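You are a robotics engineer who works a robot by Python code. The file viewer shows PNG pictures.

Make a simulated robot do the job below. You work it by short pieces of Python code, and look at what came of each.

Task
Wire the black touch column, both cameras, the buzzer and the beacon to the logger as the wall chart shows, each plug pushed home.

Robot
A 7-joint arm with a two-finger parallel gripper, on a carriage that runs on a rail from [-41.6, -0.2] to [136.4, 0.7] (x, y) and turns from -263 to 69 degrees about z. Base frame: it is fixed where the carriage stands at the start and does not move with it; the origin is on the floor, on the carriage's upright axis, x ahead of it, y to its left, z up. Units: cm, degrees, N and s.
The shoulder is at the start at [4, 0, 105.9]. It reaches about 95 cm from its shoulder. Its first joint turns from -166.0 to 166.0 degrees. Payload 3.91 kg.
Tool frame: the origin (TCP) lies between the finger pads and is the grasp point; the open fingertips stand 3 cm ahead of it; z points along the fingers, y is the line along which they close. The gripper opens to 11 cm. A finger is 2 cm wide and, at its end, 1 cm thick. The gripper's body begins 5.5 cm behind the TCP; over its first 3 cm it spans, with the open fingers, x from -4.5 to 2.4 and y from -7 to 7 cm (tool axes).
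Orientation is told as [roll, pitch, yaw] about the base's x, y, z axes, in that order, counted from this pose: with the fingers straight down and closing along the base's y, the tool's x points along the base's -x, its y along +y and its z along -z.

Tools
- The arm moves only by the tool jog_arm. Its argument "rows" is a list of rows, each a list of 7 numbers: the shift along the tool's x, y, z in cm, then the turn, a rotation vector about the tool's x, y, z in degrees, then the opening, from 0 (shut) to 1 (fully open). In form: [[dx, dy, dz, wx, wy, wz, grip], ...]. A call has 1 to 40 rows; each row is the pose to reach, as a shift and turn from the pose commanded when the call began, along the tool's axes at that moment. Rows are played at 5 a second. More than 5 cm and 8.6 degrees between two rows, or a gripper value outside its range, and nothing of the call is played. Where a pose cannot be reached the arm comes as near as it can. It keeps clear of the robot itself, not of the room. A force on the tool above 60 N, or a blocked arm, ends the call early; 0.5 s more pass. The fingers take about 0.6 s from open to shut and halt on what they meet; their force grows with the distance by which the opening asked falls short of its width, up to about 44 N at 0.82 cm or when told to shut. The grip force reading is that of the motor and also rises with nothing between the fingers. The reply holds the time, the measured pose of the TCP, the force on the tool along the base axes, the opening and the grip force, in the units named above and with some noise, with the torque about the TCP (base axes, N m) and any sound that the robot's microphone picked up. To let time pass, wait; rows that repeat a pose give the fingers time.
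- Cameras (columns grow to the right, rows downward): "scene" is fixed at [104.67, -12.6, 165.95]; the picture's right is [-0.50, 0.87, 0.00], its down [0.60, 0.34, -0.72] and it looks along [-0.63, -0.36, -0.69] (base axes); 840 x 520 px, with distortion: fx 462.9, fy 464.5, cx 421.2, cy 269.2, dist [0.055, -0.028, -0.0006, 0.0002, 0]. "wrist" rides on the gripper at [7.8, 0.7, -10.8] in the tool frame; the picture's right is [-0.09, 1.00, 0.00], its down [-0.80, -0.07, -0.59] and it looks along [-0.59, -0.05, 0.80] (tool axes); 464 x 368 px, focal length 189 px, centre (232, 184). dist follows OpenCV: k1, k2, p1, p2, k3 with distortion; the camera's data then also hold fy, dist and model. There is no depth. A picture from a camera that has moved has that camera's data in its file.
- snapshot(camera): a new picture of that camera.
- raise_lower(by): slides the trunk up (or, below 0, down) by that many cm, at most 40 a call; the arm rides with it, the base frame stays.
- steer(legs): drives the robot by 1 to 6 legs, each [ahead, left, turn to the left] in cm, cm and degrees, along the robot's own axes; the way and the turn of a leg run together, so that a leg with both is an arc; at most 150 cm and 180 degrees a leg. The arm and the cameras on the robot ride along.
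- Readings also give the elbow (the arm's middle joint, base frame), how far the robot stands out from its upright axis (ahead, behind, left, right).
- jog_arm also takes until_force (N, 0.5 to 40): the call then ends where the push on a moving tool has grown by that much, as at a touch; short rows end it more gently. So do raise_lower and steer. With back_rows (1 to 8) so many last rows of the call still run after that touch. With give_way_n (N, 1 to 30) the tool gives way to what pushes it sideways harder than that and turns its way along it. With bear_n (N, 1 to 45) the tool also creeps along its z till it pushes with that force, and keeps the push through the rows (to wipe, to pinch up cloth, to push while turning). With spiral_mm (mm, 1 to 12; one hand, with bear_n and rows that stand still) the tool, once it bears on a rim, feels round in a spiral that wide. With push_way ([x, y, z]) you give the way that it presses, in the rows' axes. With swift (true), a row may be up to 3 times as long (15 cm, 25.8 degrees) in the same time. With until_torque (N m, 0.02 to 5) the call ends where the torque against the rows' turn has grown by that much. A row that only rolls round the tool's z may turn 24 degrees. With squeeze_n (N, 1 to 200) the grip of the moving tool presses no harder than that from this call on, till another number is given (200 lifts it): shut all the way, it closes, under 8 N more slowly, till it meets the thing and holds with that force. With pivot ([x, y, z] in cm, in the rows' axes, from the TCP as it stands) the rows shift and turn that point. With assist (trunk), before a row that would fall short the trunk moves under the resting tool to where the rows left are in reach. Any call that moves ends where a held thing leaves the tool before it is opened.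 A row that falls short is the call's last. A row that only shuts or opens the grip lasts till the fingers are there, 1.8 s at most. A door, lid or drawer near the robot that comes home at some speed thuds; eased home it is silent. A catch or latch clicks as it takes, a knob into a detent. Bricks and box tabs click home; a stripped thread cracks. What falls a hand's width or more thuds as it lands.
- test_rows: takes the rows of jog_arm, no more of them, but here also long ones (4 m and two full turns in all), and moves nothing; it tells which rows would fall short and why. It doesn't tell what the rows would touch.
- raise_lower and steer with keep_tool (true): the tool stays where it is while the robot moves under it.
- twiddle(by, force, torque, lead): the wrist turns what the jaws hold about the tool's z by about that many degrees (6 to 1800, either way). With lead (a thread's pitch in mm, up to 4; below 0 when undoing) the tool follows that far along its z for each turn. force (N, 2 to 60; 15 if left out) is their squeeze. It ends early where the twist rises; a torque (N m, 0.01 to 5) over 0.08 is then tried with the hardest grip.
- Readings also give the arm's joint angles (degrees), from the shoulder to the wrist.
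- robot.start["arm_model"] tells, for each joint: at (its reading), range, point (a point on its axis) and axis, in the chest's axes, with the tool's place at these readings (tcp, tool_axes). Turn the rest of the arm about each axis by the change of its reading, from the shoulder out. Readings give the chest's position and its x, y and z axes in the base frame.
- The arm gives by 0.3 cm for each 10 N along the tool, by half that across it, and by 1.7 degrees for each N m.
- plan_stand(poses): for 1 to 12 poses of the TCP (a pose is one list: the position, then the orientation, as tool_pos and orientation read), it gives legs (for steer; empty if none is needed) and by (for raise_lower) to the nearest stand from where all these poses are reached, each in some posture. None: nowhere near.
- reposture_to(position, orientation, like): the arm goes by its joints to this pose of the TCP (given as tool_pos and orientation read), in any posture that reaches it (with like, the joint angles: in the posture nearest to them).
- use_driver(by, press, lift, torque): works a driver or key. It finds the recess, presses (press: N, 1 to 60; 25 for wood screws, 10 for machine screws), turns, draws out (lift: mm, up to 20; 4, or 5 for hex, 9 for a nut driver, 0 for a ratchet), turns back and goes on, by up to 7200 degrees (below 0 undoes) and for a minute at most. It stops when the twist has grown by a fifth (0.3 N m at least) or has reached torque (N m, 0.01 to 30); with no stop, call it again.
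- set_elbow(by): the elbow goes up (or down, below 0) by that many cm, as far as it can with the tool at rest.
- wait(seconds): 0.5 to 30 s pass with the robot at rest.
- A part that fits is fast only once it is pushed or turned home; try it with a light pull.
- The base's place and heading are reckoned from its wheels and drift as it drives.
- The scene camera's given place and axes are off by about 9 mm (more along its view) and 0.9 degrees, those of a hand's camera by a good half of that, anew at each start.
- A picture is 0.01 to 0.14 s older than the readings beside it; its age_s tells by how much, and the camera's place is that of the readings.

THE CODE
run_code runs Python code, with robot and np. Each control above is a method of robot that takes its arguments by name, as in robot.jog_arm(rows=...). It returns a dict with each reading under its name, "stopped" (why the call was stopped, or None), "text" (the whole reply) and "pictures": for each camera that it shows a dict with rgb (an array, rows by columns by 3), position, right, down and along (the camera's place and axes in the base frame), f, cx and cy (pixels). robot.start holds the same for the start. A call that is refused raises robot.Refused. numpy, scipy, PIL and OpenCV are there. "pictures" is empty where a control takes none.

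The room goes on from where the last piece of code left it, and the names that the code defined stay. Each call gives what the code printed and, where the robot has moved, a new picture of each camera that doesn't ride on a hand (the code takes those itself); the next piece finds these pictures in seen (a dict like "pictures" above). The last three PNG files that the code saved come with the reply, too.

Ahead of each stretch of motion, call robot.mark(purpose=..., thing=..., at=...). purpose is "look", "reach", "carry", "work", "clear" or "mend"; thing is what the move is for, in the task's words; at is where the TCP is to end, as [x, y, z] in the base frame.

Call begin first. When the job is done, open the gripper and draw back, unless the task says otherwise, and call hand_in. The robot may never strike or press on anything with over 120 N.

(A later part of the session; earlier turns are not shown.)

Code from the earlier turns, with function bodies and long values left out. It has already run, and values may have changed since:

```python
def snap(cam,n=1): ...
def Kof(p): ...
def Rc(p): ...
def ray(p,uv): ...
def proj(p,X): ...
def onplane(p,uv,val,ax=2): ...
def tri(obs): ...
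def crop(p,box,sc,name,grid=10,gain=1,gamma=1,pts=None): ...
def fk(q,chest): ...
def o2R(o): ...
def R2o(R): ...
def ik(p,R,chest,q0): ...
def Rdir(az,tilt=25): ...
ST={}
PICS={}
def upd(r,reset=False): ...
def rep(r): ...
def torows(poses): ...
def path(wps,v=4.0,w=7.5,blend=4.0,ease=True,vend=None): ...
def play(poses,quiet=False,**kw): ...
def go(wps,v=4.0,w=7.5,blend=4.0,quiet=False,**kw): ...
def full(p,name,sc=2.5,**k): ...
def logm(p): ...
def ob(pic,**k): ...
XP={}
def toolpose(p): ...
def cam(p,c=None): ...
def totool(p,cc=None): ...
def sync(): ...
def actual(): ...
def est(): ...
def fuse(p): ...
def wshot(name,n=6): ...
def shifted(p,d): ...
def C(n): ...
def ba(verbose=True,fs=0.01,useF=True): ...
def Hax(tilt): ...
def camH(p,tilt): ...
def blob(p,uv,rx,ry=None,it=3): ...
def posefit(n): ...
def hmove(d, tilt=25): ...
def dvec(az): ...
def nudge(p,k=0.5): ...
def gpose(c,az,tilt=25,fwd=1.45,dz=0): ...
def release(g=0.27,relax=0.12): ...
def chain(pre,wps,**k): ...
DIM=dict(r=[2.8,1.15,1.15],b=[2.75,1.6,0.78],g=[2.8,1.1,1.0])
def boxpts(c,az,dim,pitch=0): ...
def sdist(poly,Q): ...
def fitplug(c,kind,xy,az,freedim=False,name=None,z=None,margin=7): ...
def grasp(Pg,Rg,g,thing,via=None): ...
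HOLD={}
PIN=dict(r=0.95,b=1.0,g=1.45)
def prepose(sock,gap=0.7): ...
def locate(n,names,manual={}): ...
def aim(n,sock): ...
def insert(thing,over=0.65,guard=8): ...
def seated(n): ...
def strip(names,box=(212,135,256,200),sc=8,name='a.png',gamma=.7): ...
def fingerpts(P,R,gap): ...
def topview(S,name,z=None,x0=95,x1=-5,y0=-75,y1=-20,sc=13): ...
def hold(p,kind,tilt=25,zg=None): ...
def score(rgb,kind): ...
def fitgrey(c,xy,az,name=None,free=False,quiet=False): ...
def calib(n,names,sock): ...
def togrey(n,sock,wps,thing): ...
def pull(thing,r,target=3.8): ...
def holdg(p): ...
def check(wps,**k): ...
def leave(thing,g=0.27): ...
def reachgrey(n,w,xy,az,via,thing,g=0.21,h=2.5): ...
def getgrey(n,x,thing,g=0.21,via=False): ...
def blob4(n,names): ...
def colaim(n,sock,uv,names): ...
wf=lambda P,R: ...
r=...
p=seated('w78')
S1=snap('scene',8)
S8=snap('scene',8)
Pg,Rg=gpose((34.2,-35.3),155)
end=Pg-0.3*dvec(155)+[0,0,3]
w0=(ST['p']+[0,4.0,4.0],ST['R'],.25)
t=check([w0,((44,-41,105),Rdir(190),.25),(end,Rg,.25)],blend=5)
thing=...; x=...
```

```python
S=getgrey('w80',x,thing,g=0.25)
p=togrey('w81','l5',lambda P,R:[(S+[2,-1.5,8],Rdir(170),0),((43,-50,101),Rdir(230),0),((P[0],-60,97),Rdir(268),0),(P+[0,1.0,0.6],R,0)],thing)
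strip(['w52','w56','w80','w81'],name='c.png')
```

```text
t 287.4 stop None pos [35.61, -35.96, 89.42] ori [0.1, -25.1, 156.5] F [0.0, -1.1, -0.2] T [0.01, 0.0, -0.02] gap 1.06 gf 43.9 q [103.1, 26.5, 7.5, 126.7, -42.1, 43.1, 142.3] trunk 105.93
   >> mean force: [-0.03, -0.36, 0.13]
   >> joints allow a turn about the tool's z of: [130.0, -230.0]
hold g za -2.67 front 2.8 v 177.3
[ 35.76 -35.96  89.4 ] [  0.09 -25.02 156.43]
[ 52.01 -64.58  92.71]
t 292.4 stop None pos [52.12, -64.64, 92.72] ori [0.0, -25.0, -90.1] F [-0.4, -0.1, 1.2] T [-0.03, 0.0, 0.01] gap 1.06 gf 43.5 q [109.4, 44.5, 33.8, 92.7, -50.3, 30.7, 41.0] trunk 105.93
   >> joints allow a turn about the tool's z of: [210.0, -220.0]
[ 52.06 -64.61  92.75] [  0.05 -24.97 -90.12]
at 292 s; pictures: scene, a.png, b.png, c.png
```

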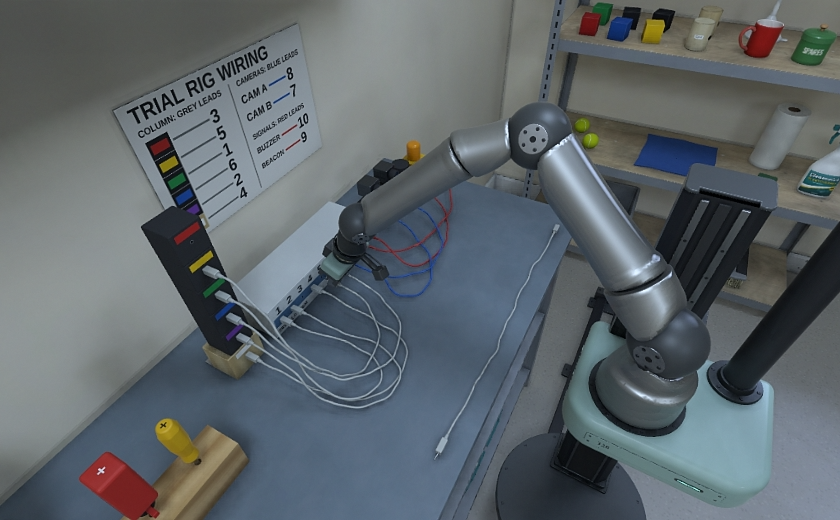

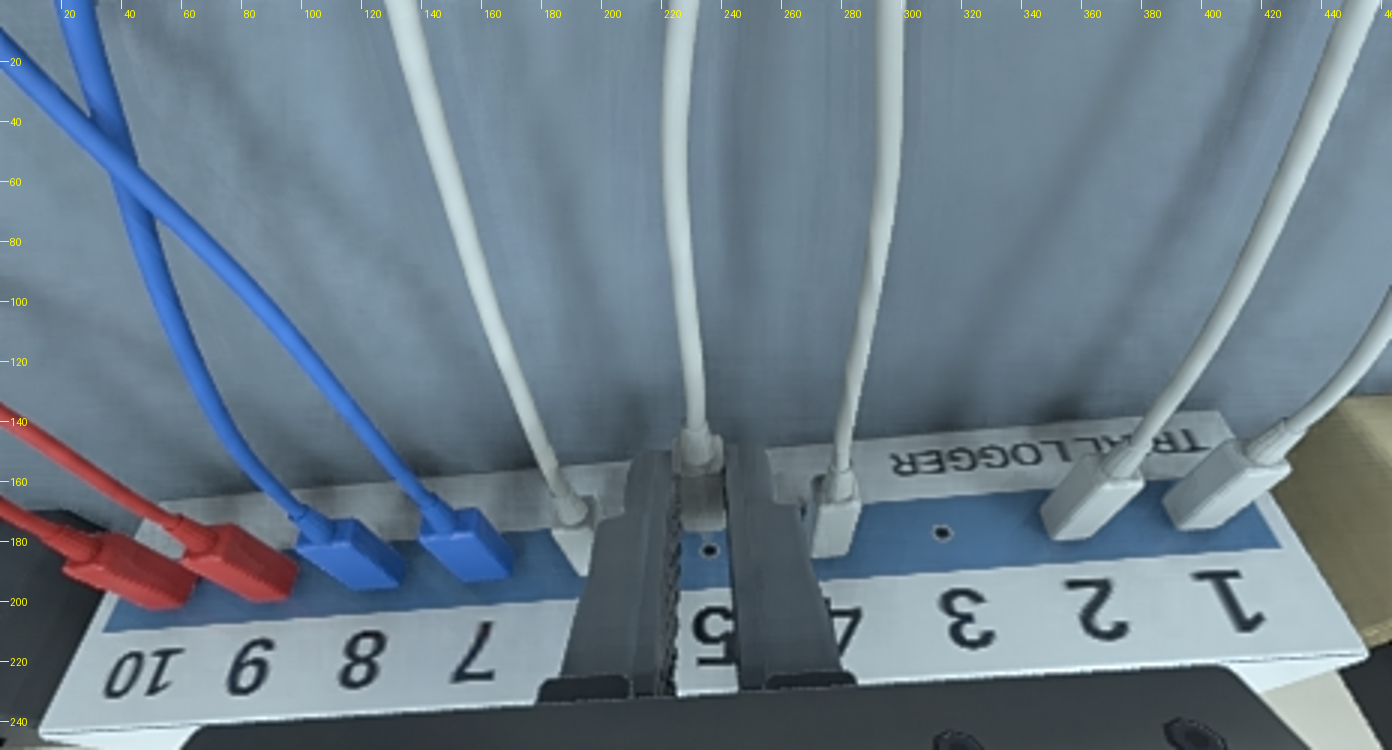

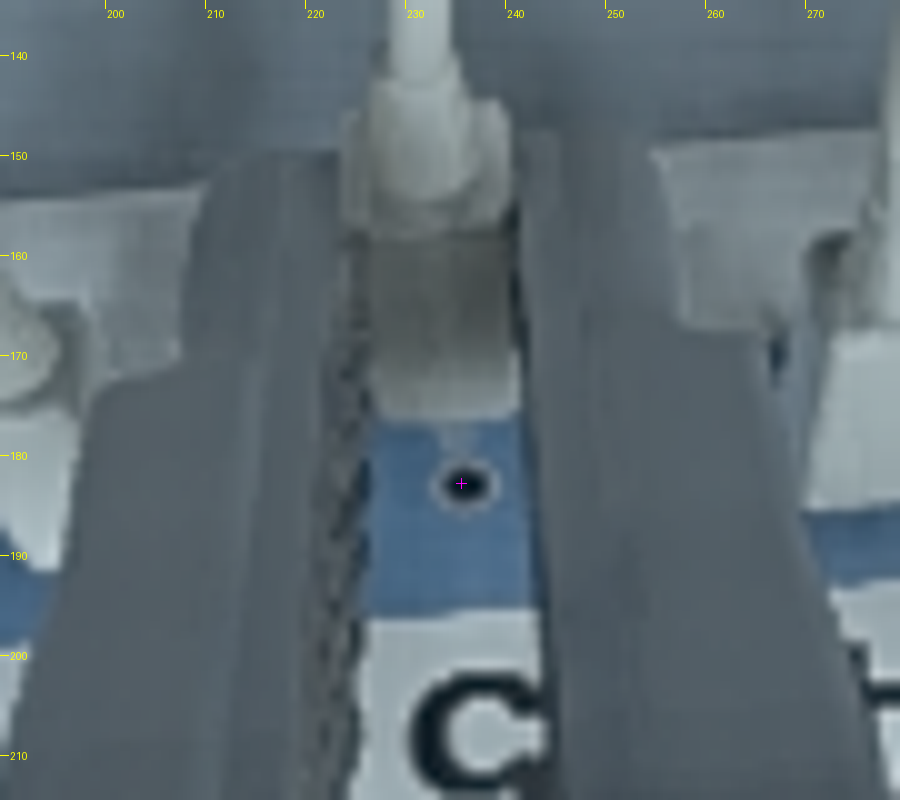

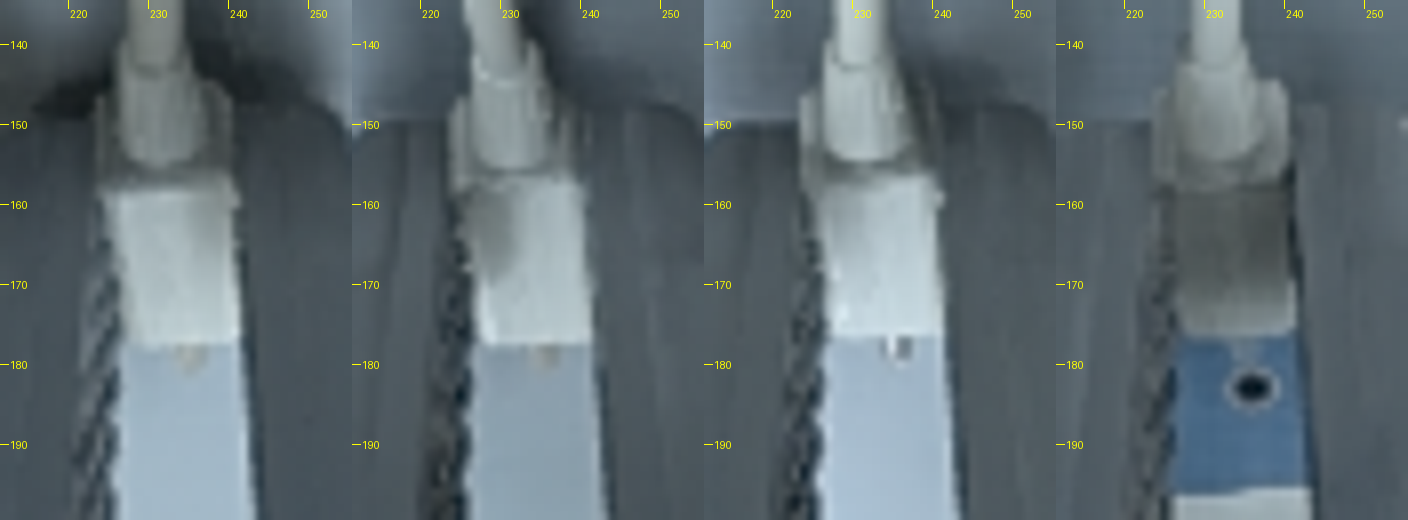

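```python
HOLD.update(za=-2.71,front=2.79,lat=0.01);locate('w81',['l3'],dict(l5=(235.9,182.9)));aim('w81','l5')
r=insert(thing,guard=10)
if 'snap' in r['text']: r=pull(thing,r,3.2)
p=seated('w82')
```

```text
locate [-0.02  0.    0.   -0.   -0.   -0.  ] {'l3': (array([313.5, 177. ]), array([0., 0.])), 'l5': (array([235.9, 182.9]), array([-0., -0.]))}
socket in plug axes [ 4.87 -0.02 -2.71] left -0.03 up 0.0 travel 2.08
t 296.3 stop None pos [51.92, -66.6, 92.78] ori [-0.1, -24.1, -89.9] F [0.7, 23.7, 3.9] T [0.41, -0.01, 0.07] gap 1.06 gf 44.0 q [108.8, 47.8, 34.9, 86.5, -48.2, 34.8, 36.9] trunk 105.9
   >> joints allow a turn about the tool's z of: [210.0, -220.0]
   >> heard: snap
t 297.4 stop None pos [52.03, -66.61, 92.84] ori [0.1, -25.4, -89.7] F [0.5, -4.8, -0.3] T [-0.07, -0.03, 0.06] gap 1.06 gf 43.9 q [108.5, 46.7, 33.8, 88.3, -49.2, 32.3, 38.4] trunk 105.98
   >> mean force: [1.09, -5.46, -0.89]
   >> joints allow a turn about the tool's z of: [210.0, -220.0]
at 297 s; pictures: scene, b.png
```

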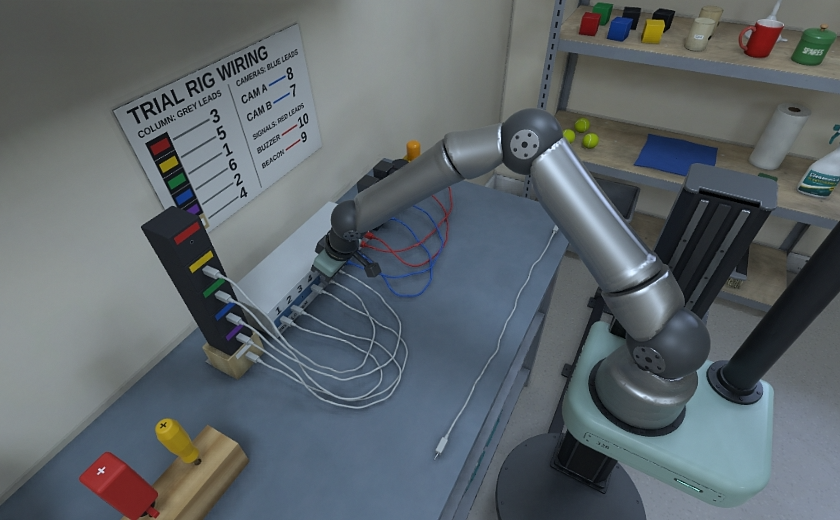

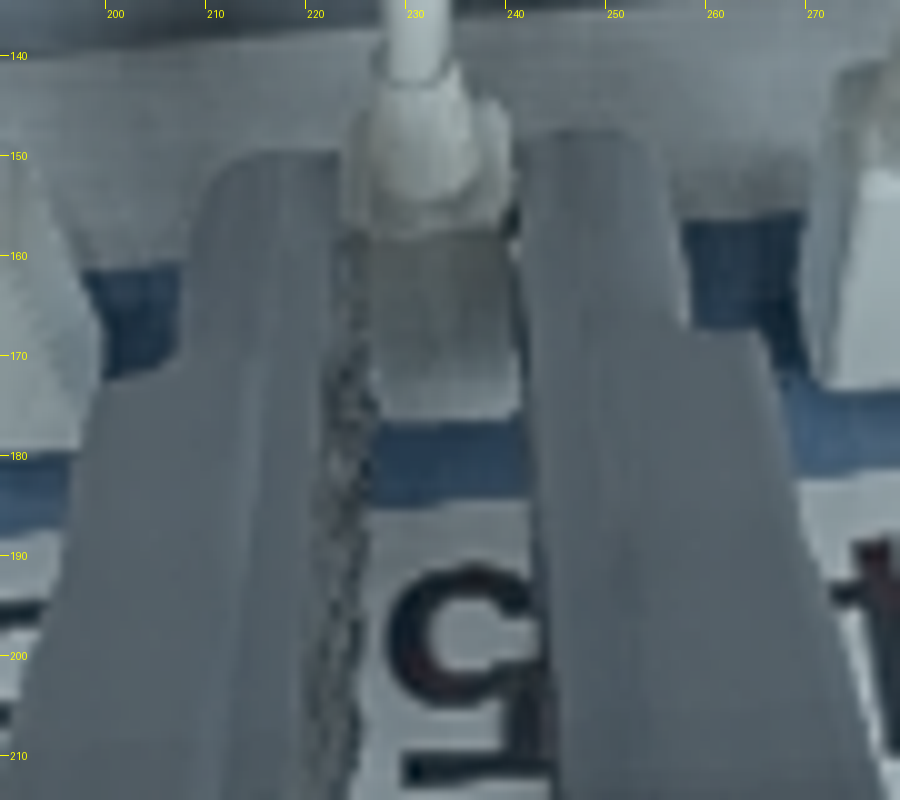

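```python
Pg,Rg=gpose((73.25,-27.05),361);end=Pg-0.3*dvec(361)+[0,0,3]
w0=(ST['p']+[0,3.5,5.0],ST['R'],.2)
t=check([w0,((60,-46,101),Rdir(305),.25),((68.5,-31,96.5),Rdir(350),.25),(end,Rg,.25),(Pg,Rg,.25)],blend=5)
print(t['text'])
Pr=XP['cr']+[0,2.2,2.7]
t=check([w0,((70,-40,112),Rdir(305),.25),((76,-58,123),Rdir(275),.25),(Pr,Rdir(270),.25)],blend=5)
print(t['text'])
ps=[list(Pg)+list(R2o(Rg)),list(Pr)+list(R2o(Rdir(270)))]
print(ps)
print(robot.plan_stand(poses=[[float(v) for v in q] for q in ps])['text'])
print(robot.start['arm_model'])
```

```text
18 every row is in reach
every row is in reach
20 every row is in reach
every row is in reach
[[np.float64(71.80022084202324), np.float64(-27.075305989334062), np.float64(89.30522753894846), np.float64(1.987846675914698e-16), np.float64(-24.999999999999996), np.float64(0.9999999999999746)], [np.float64(76.25305020837014), np.float64(-67.23), np.float64(122.66725279942025), np.float64(0.0), np.float64(-24.999999999999996), np.float64(-90.0)]]
legs: [[21.32, 0.25, 0.0]]
by: 0.0
{'at': [132.94, 24.87, 16.64, 79.93, -7.12, 76.24, -116.06], 'range': [[-164.0, 164.0], [-84.0, 118.0], [-147.0, 147.0], [2.0, 147.0], [-164.0, 164.0], [-115.0, 115.0], [-172.0, 172.0]], 'point': [[4.0, 0.0, -16.0], [4.0, 0.0, 0.0], [0.73, -3.51, 10.34], [-8.33, -14.84, 32.95], [-14.06, -25.49, 33.86], [-24.5, -46.85, 28.03], [-24.5, -46.85, 21.03]], 'axis': [[0.0, 0.0, -1.0], [0.7321, -0.6812, 0.0], [-0.2864, -0.3078, 0.9073], [0.8784, -0.4624, 0.1204], [-0.4267, -0.8725, -0.238], [0.8983, -0.4393, 0.0], [0.0001, 0.0001, -1.0]], 'slides': [False, False, False, False, False, False, False], 'tcp': [-24.5, -46.85, 7.53], 'tool_axes': [[-1.0, 0.0, -0.0001], [0.0, 1.0, 0.0001], [0.0001, 0.0001, -1.0]]}
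at 297 s; pictures: scene
```

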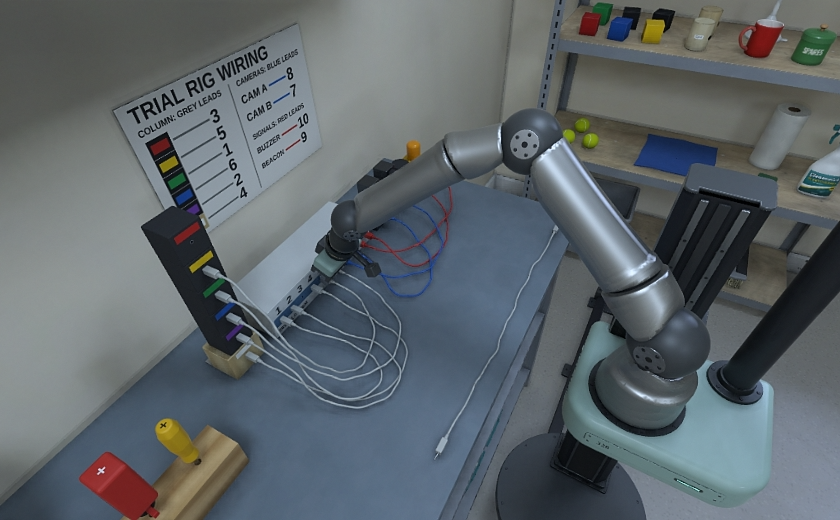

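```python
w=leave('grey lead at logger 5',0.2)
robot.mark(purpose='clear',thing='grey lead at logger 5',at=list(ST['p']+[0,0,7]))
r=robot.raise_lower(by=7);ST['p']=ST['p']+[0,0,7];upd(r);rep(r)
if not r['stopped']:
    thing='last grey lead, for the red socket'
    x=reachgrey('w83',(ST['p']+[1.5,7,1.5],Rdir(274),.22),(73.25,-27.05),361,[((60,-45,101),Rdir(305)),((68.5,-30.5,96.5),Rdir(350))],thing,g=0.25,h=3)
```

```text
t 299.8 stop None pos [51.89, -66.5, 99.77] ori [-0.3, -24.8, -89.6] F [1.2, 0.2, -0.2] T [0.0, 0.01, 0.0] gap 2.14 gf 0.0 q [109.2, 47.0, 34.8, 88.2, -50.0, 33.3, 38.7] trunk 112.9
17 every row is in reach
t 303.7 stop None pos [71.53, -27.37, 92.27] ori [0.0, -24.8, 0.9] F [0.0, -0.3, 0.6] T [-0.02, -0.01, 0.0] gap 2.66 gf 0.0 q [106.2, 37.2, 48.3, 142.0, -72.3, 4.0, 3.9] trunk 112.92
   >> joints allow a turn about the tool's z of: [320.0, -180.0]
cmd offset [ 0.04 -0.34 -0.  ] [ 0.02  0.13 -0.12]
grey fit [ 73.39 -27.09 360.62] rms 0.128
at 304 s; pictures: scene, a.png, b.png
```

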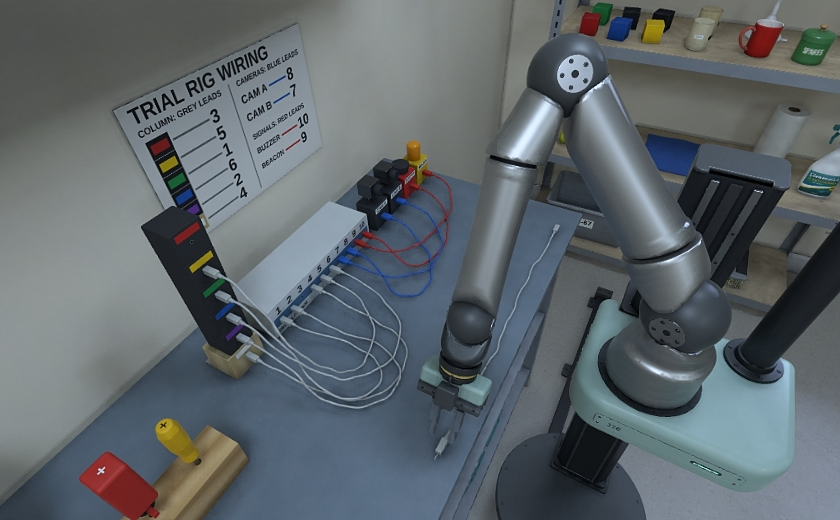

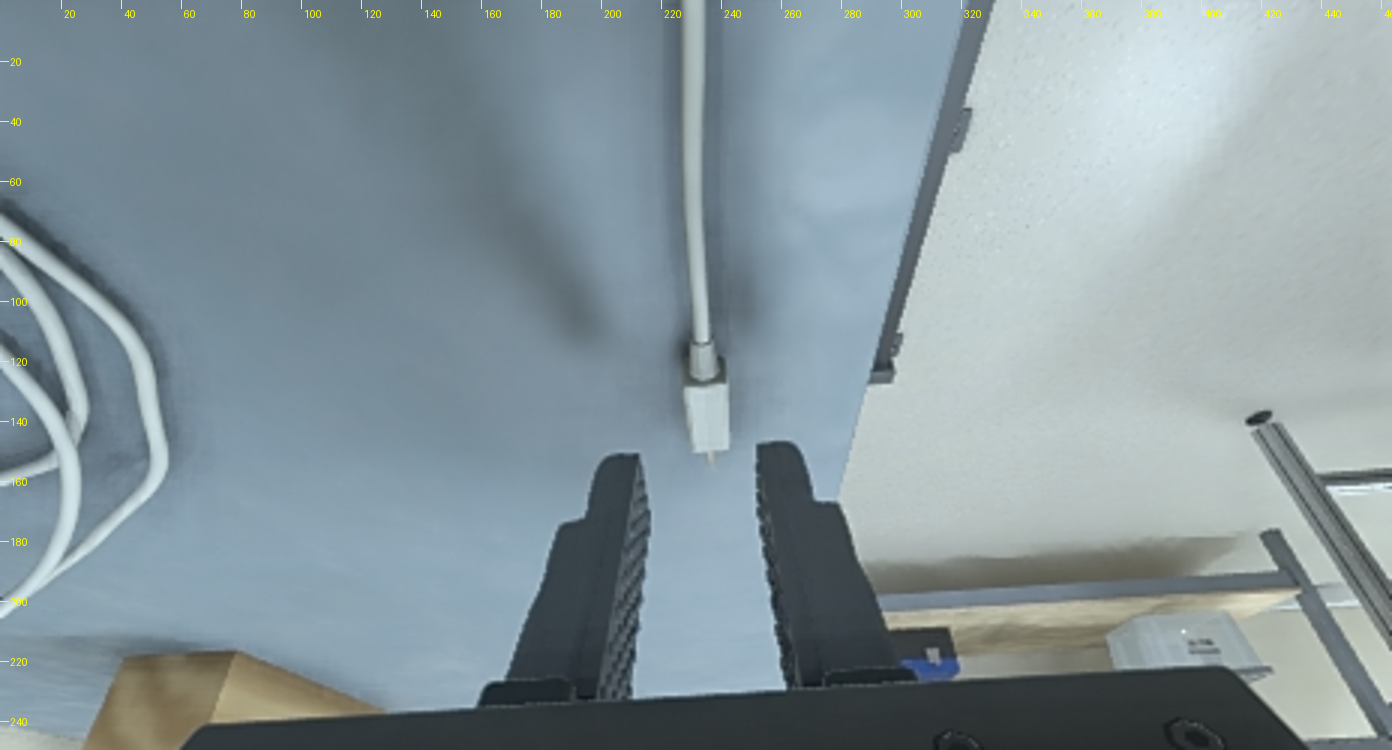

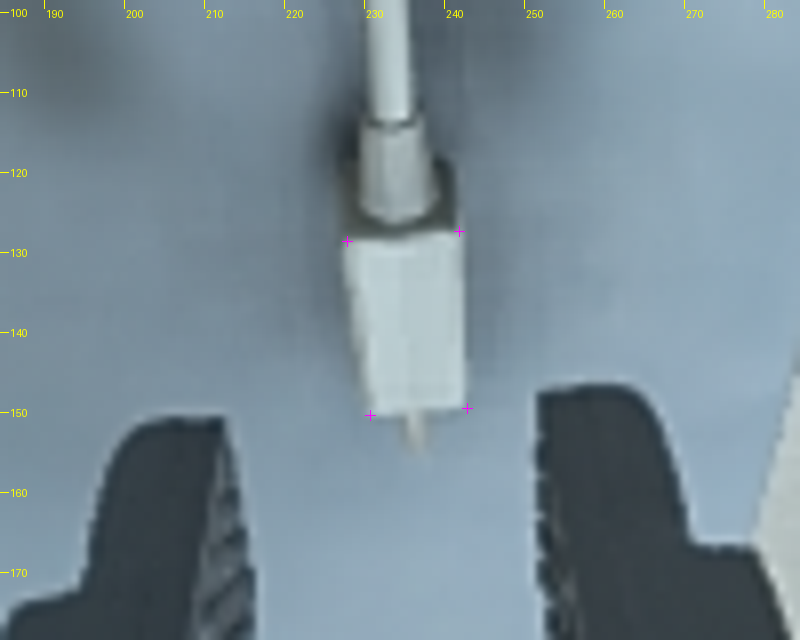

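```python
Pg,Rg=gpose(x[:2],x[2],dz=0.05);P,R=prepose('cr')
t=check([(Pg,Rg,.25),(Pg+[1,-4,20],Rdir(350),0),((76,-57,P[2]+.7),Rdir(275),0),(P,R,0),(P+[0,-2.7,0],R,0)],blend=1)
if 'every row is in reach' in t['text']:
    S=getgrey('w84',x,thing,g=0.25)
    p=togrey('w85','cr',lambda P,R:[(S+[1,-4,20],Rdir(350),0),((76,-57,P[2]+.7),Rdir(275),0)],thing)
    strip(['w52','w80','w84','w85'],name='c.png')
```

```text
21 every row is in reach
t 305.9 stop None pos [71.78, -27.1, 89.43] ori [0.1, -24.9, 1.0] F [1.0, -0.1, 0.4] T [-0.01, -0.04, 0.0] gap 1.05 gf 43.9 q [85.2, 34.3, 25.3, 141.8, -67.1, -9.6, 1.2] trunk 112.94
   >> mean force: [0.08, 0.25, 0.39]
   >> joints allow a turn about the tool's z of: [330.0, -190.0]
hold g za -2.73 front 2.48 v 174.6
[ 71.8  -27.07  89.53] [  0.09 -24.93   0.93]
[ 76.25 -64.85 122.7 ]
t 310.5 stop None pos [76.36, -64.85, 122.76] ori [0.2, -24.9, -90.0] F [-1.1, 0.3, -1.3] T [0.0, 0.04, -0.02] gap 1.05 gf 43.9 q [85.3, 45.2, 48.1, 55.8, -49.0, 72.0, 44.9] trunk 113.0
   >> joints allow a turn about the tool's z of: [140.0, -220.0]
[ 76.36 -64.86 122.77] [  0.25 -24.83 -90.03]
at 310 s; pictures: scene, a.png, b.png, c.png
```

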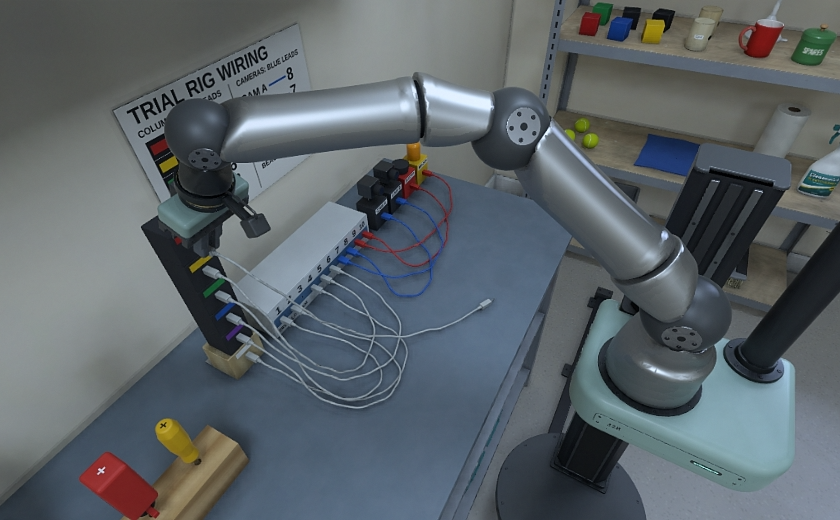

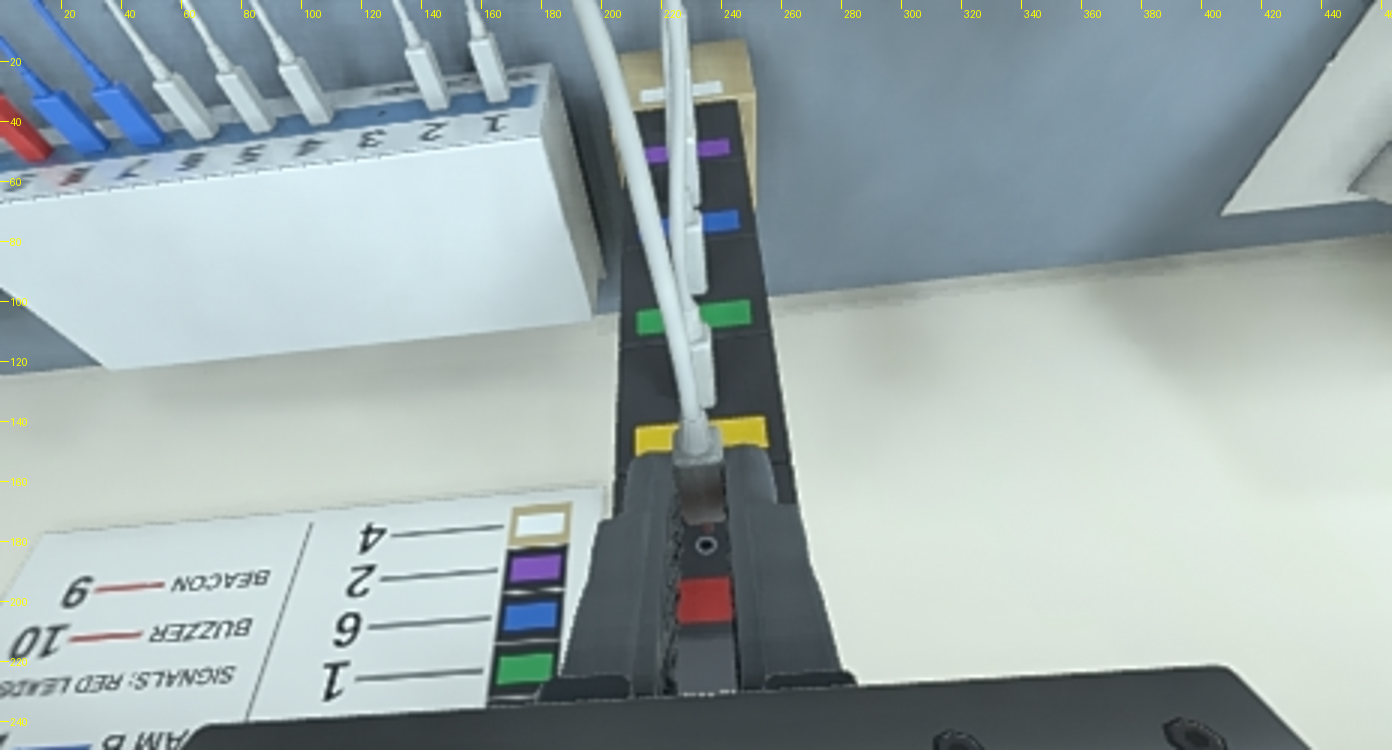

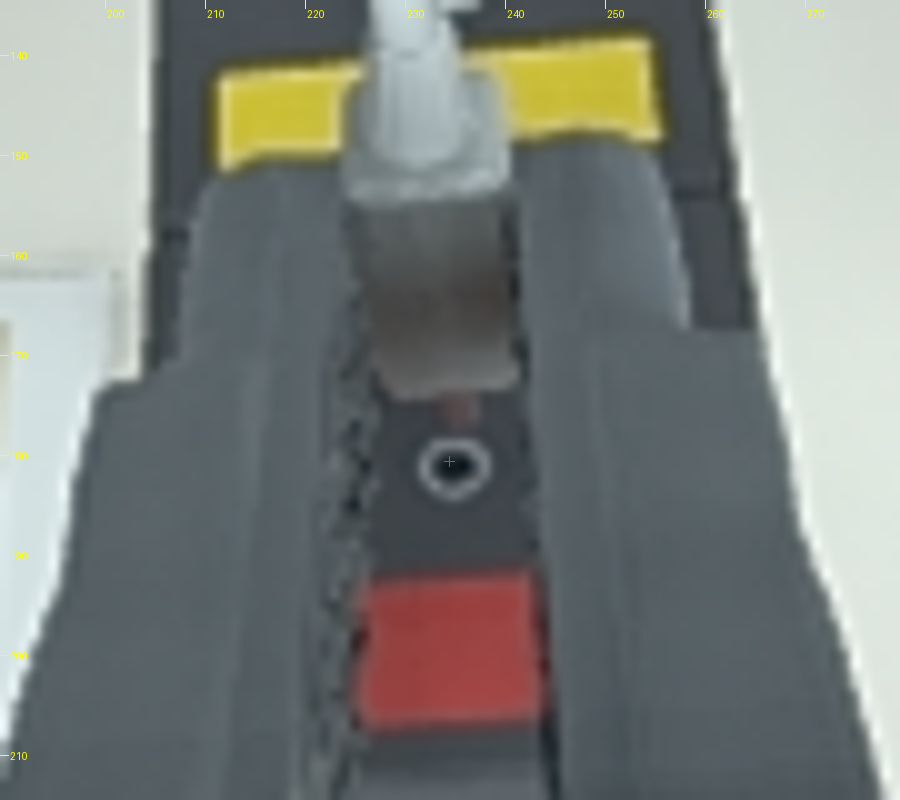

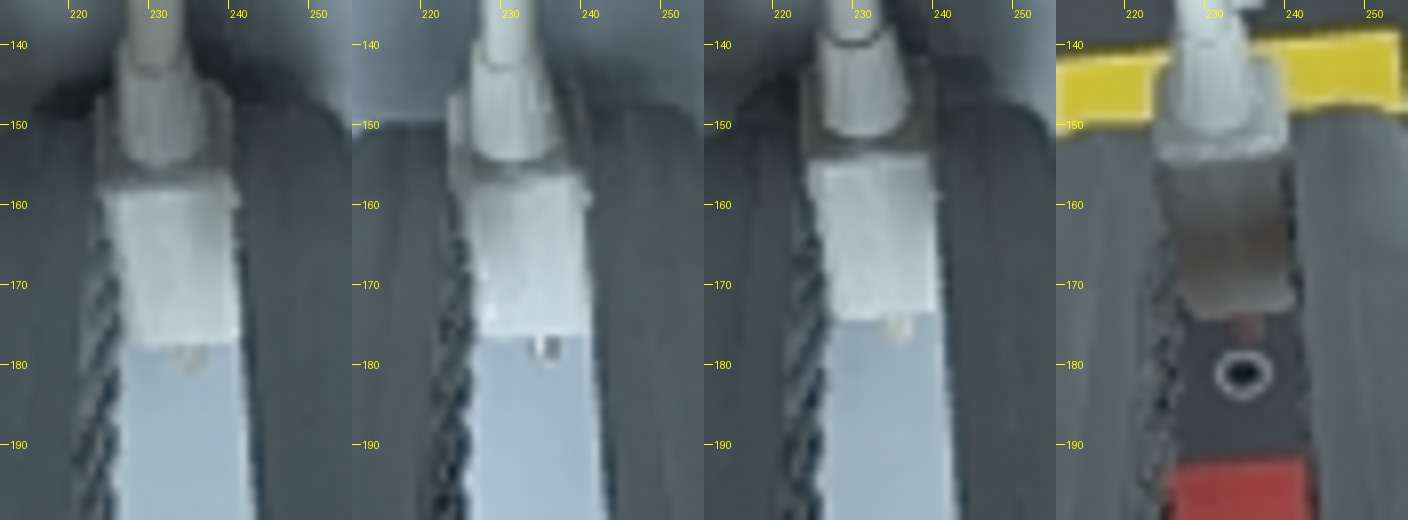

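```python
for a,b in [('w51','w52'),('w55','w56'),('w63','w64'),('w71','w72'),('w75','w76'),('w79','w80'),('w83','w84')]:
    for n in (a,b):
        p=PICS[n];print(n,'P',p['P'],'tp',p['tp'],'cp',p['cp'],'ori',R2o(p['R']))
print(DIM,PIN)
strip(['w76','w77','w78','w84','w85'],name='c.png')
```

```text
w51 P [ 70.9  -40.56  92.  ] tp [ 70.87 -40.6   91.94] cp [ 71.05 -40.5   91.86] ori [  0.08 -25.29  -0.09]
w52 P [ 71.52 -40.55  89.22] tp [ 71.49 -40.58  89.11] cp [ 71.49 -40.39  89.36] ori [ -0.28 -24.81   0.48]
w55 P [ 24.25 -42.46  93.61] tp [ 24.28 -42.51  93.56] cp [ 23.94 -42.33  93.56] ori [ -0.07 -25.08 175.11]
w56 P [ 22.8  -41.59  89.33] tp [ 22.74 -41.57  89.26] cp [ 22.82 -41.73  89.36] ori [ -0.17 -25.09 168.9 ]
w63 P [ 25.68 -39.02  92.42] tp [ 25.66 -38.98  92.44] cp [ 25.58 -38.98  92.36] ori [ -0.36 -25.02 163.96]
w64 P [ 25.63 -38.95  89.62] tp [ 25.62 -38.96  89.63] cp [ 25.65 -39.    89.36] ori [  0.29 -25.2  161.29]
w71 P [ 32.01 -36.95  92.14] tp [ 32.04 -36.9   92.12] cp [ 31.81 -36.98  92.36] ori [  0.02 -24.86 157.04]
w72 P [ 31.63 -36.99  89.3 ] tp [ 31.6  -37.    89.27] cp [ 31.75 -36.82  89.36] ori [  0.06 -24.82 157.5 ]
w75 P [ 70.89 -30.01  91.68] tp [ 70.93 -30.05  91.69] cp [ 71.05 -29.93  91.86] ori [  0.08 -24.99   1.  ]
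w76 P [ 71.28 -30.21  89.57] tp [ 71.25 -30.21  89.59] cp [ 71.25 -29.96  89.36] ori [  0.   -25.15   0.39]
w79 P [ 35.7  -36.08  92.6 ] tp [ 35.74 -36.02  92.53] cp [ 35.79 -36.04  92.36] ori [  0.07 -24.98 154.97]
w80 P [ 35.76 -35.96  89.4 ] tp [ 35.61 -35.96  89.42] cp [ 35.81 -35.93  89.36] ori [  0.09 -25.02 156.43]
w83 P [ 71.54 -27.42  92.35] tp [ 71.53 -27.37  92.27] cp [ 71.5  -27.08  92.36] ori [  0.02 -24.88   0.87]
w84 P [ 71.8  -27.07  89.53] tp [ 71.78 -27.1   89.43] cp [ 71.94 -27.11  89.36] ori [  0.09 -24.93   0.93]
{'r': [2.7, 1.18, 1.2], 'b': [2.75, 1.6, 0.78], 'g': [2.8, 1.1, 1.1]} {'r': 0.95, 'b': 1.0, 'g': 1.4}
at 310 s; pictures: c.png
```

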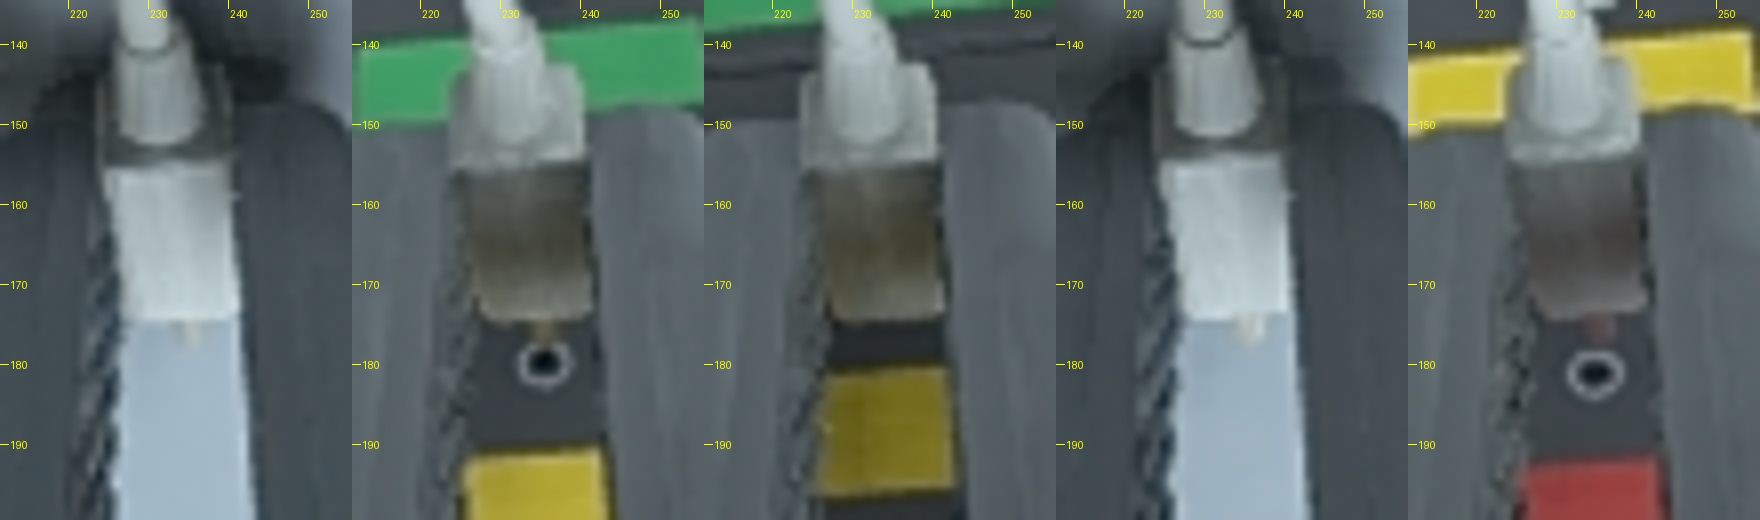

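```python
HOLD.update(za=-2.86,front=2.63,lat=0.04);colaim('w85','cr',(234.9,181.2),[])
print(HOLD['s'])
if abs(HOLD['s'][1])<.3 and abs(HOLD['s'][2]+2.86)<.35:
    r=insert(thing,guard=10,over=0.62)
    if 'snap' in r['text']: r=pull(thing,r,2.5)
    p=seated('w86')
```

```text
Traceback (most recent call last):
  File "code84", line 5, in colaim
    locate(n,[],blob4(n,names));c=C(n);X=onplane(c,uv,-69.43,1);print(sock,'seen',X,'expected',XP[sock]);XP[sock]=X;ob(n,**{sock:uv});aim(n,sock)
    ~~~~~~^^^^^^^^^^^^^^^^^^^^^
  File "code31", line 10, in locate
    s=least_squares(f,np.zeros(6));DP[n]=s.x
  File "code31", line 9, in f
    def f(d): return np.r_[d/np.array([.1]*3+[.1]*3),((proj(cam(shifted(p,d)),X)-U)/.45).ravel()]
                                                       ~~~~^^^^^^^^^^^^^^^^^^^^^
  File "code2", line 24, in proj
    uv=cv2.projectPoints(Y,np.zeros(3),np.zeros(3),K,d)[0].reshape(-1,2)
       ^^^^^^^^^^^^^^^^^^^^^^^^^^^^^^^^^^^^^^^^^^^^^^^^^^^^^^^^^^^
AttributeError: 'NoneType' object has no attribute 'reshape'
at 310 s; pictures: none, as the robot has not moved
```

```python
p=PICS['w85'];c=C('w85');uv=proj(c,XP['l3']);print(uv,blob4('w85',['l3']))
crop(p,(100,15,160,60),14,'a.png',gamma=.8,pts=uv)
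print('raw',onplane(c,(234.9,181.2),-69.43,1))
colaim('w85','cr',(234.9,181.2),['l3'])
```

```text
[126.26  36.98] {'l3': array([126.46,  37.1 ])}
raw [ 76.29 -69.43 120.03]
locate [-0.01  0.01  0.    0.01  0.01 -0.  ] {'l3': (array([126.5,  37.1]), array([-0., -0.]))}
cr seen [ 76.28 -69.43 120.02] expected [ 76.25 -69.43 119.97]
socket in plug axes [ 4.59 -0.09 -2.74] left -0.13 up 0.12 travel 1.96
at 310 s; pictures: a.png
```

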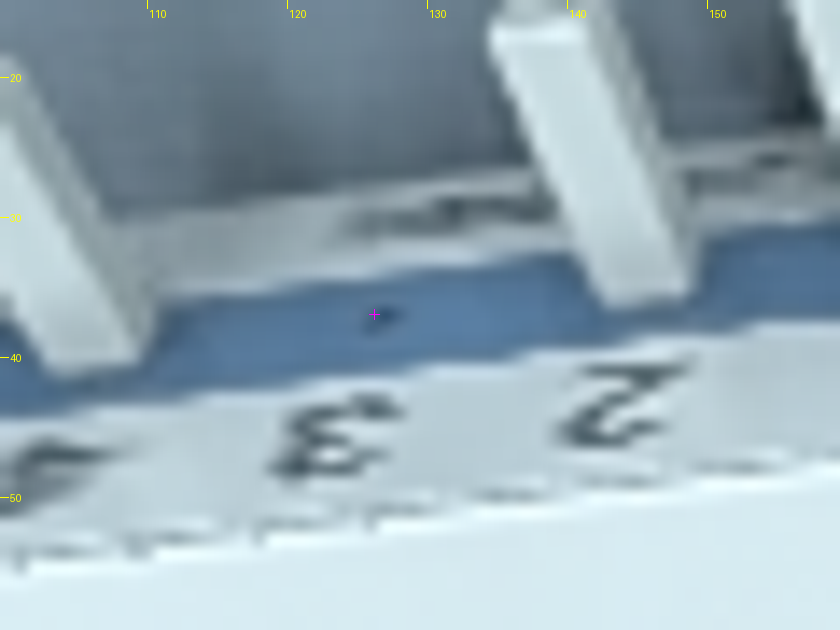

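```python
r=insert(thing,guard=10,over=0.62)
if 'snap' in r['text']: r=pull(thing,r,2.5)
p=seated('w86')
S8=snap('scene',8);topview(S8,'a.png')
```

```text
t 314.5 stop None pos [76.15, -66.65, 122.95] ori [-0.3, -24.3, -89.6] F [-1.0, 16.5, -1.1] T [0.41, 0.02, -0.05] gap 1.05 gf 43.8 q [82.3, 49.0, 46.8, 47.0, -49.2, 75.4, 40.8] trunk 112.92
   >> joints allow a turn about the tool's z of: [140.0, -210.0]
   >> heard: snap
t 315.6 stop None pos [76.34, -66.58, 122.88] ori [0.0, -25.3, -89.6] F [1.6, -1.7, 2.3] T [-0.08, -0.07, 0.08] gap 1.05 gf 43.7 q [83.3, 47.7, 46.7, 49.9, -49.3, 73.3, 42.0] trunk 112.97
   >> mean force: [2.88, -1.1, 1.58]
   >> joints allow a turn about the tool's z of: [140.0, -220.0]
at 316 s; pictures: scene, b.png, a.png
```

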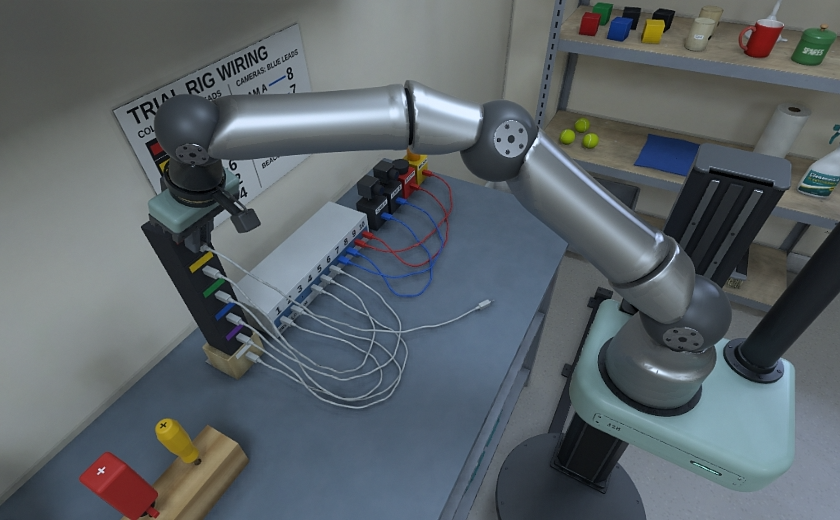

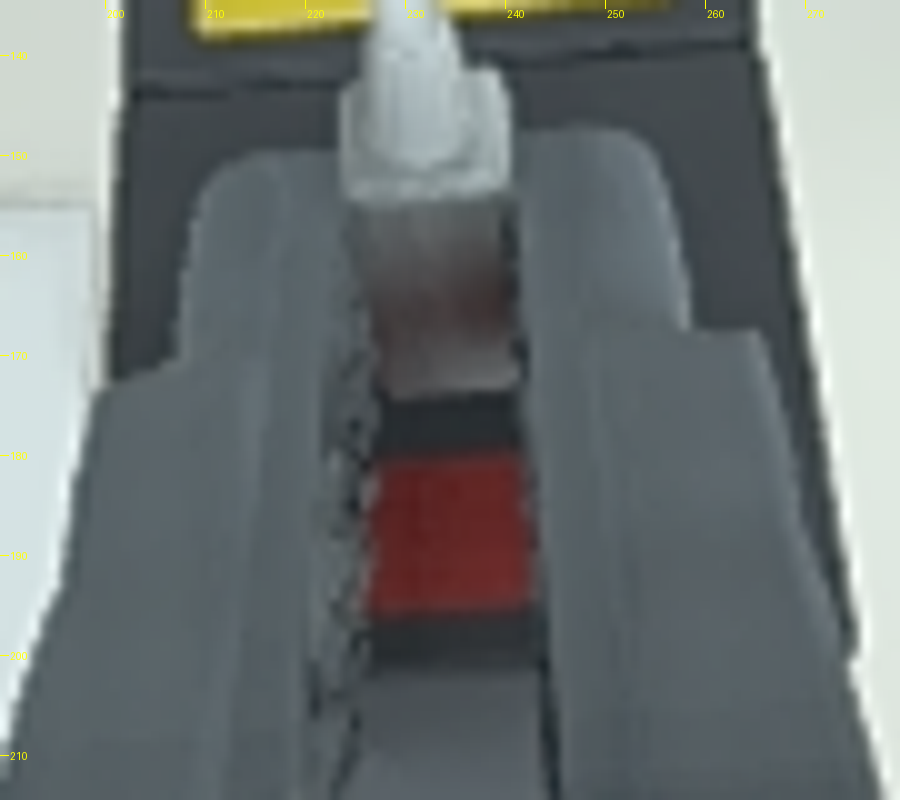

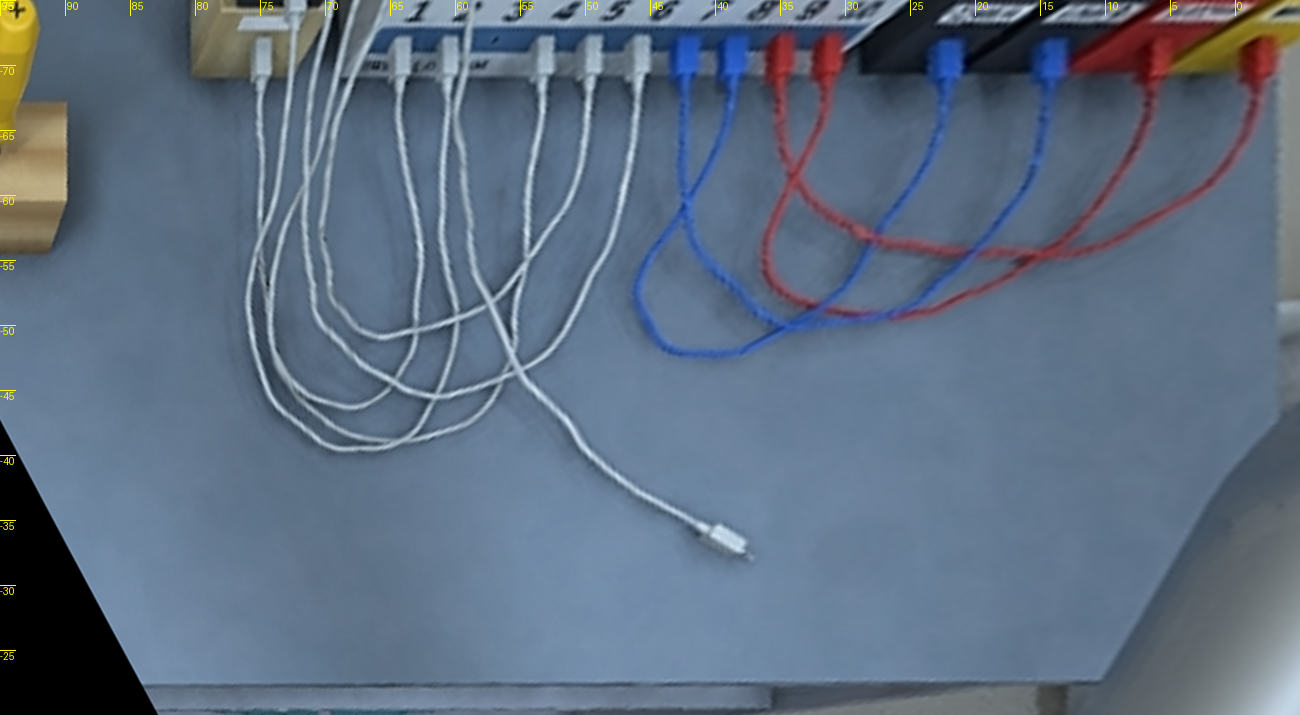

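```python
xy=(39.35,-33.5);az=148
Pg,Rg=gpose(xy,az);end=Pg-0.3*dvec(az)+[0,0,3]
w0=(ST['p']+[0,4.0,4.0],ST['R'],.25)
t=check([w0,((48,-39.5,106),Rdir(185),.25),(end,Rg,.25),(Pg,Rg,.25)],blend=5)
if 'every row is in reach' in t['text']:
    w=leave('grey lead at the red socket',0.25)
    thing='grey lead from red, for logger 3'
    x=reachgrey('w87',(w[0]+[0,2,0.5],w[1],w[2]),xy,az,[((48,-39.5,106),Rdir(185))],thing,g=0.25,h=3)
```

```text
21 every row is in reach
21 every row is in reach
t 321.2 stop None pos [40.64, -34.33, 92.48] ori [0.0, -24.9, 148.3] F [-0.5, -0.2, -0.1] T [0.0, -0.01, 0.01] gap 2.76 gf 0.1 q [104.4, 32.5, 16.0, 128.2, -44.9, 44.3, 160.8] trunk 112.96
   >> joints allow a turn about the tool's z of: [110.0, -210.0]
cmd offset [-0.19  0.08  0.14] [-0.11 -0.13  0.25]
grey fit [ 39.11 -33.43 150.09] rms 0.157
at 321 s; pictures: scene, a.png, b.png
```

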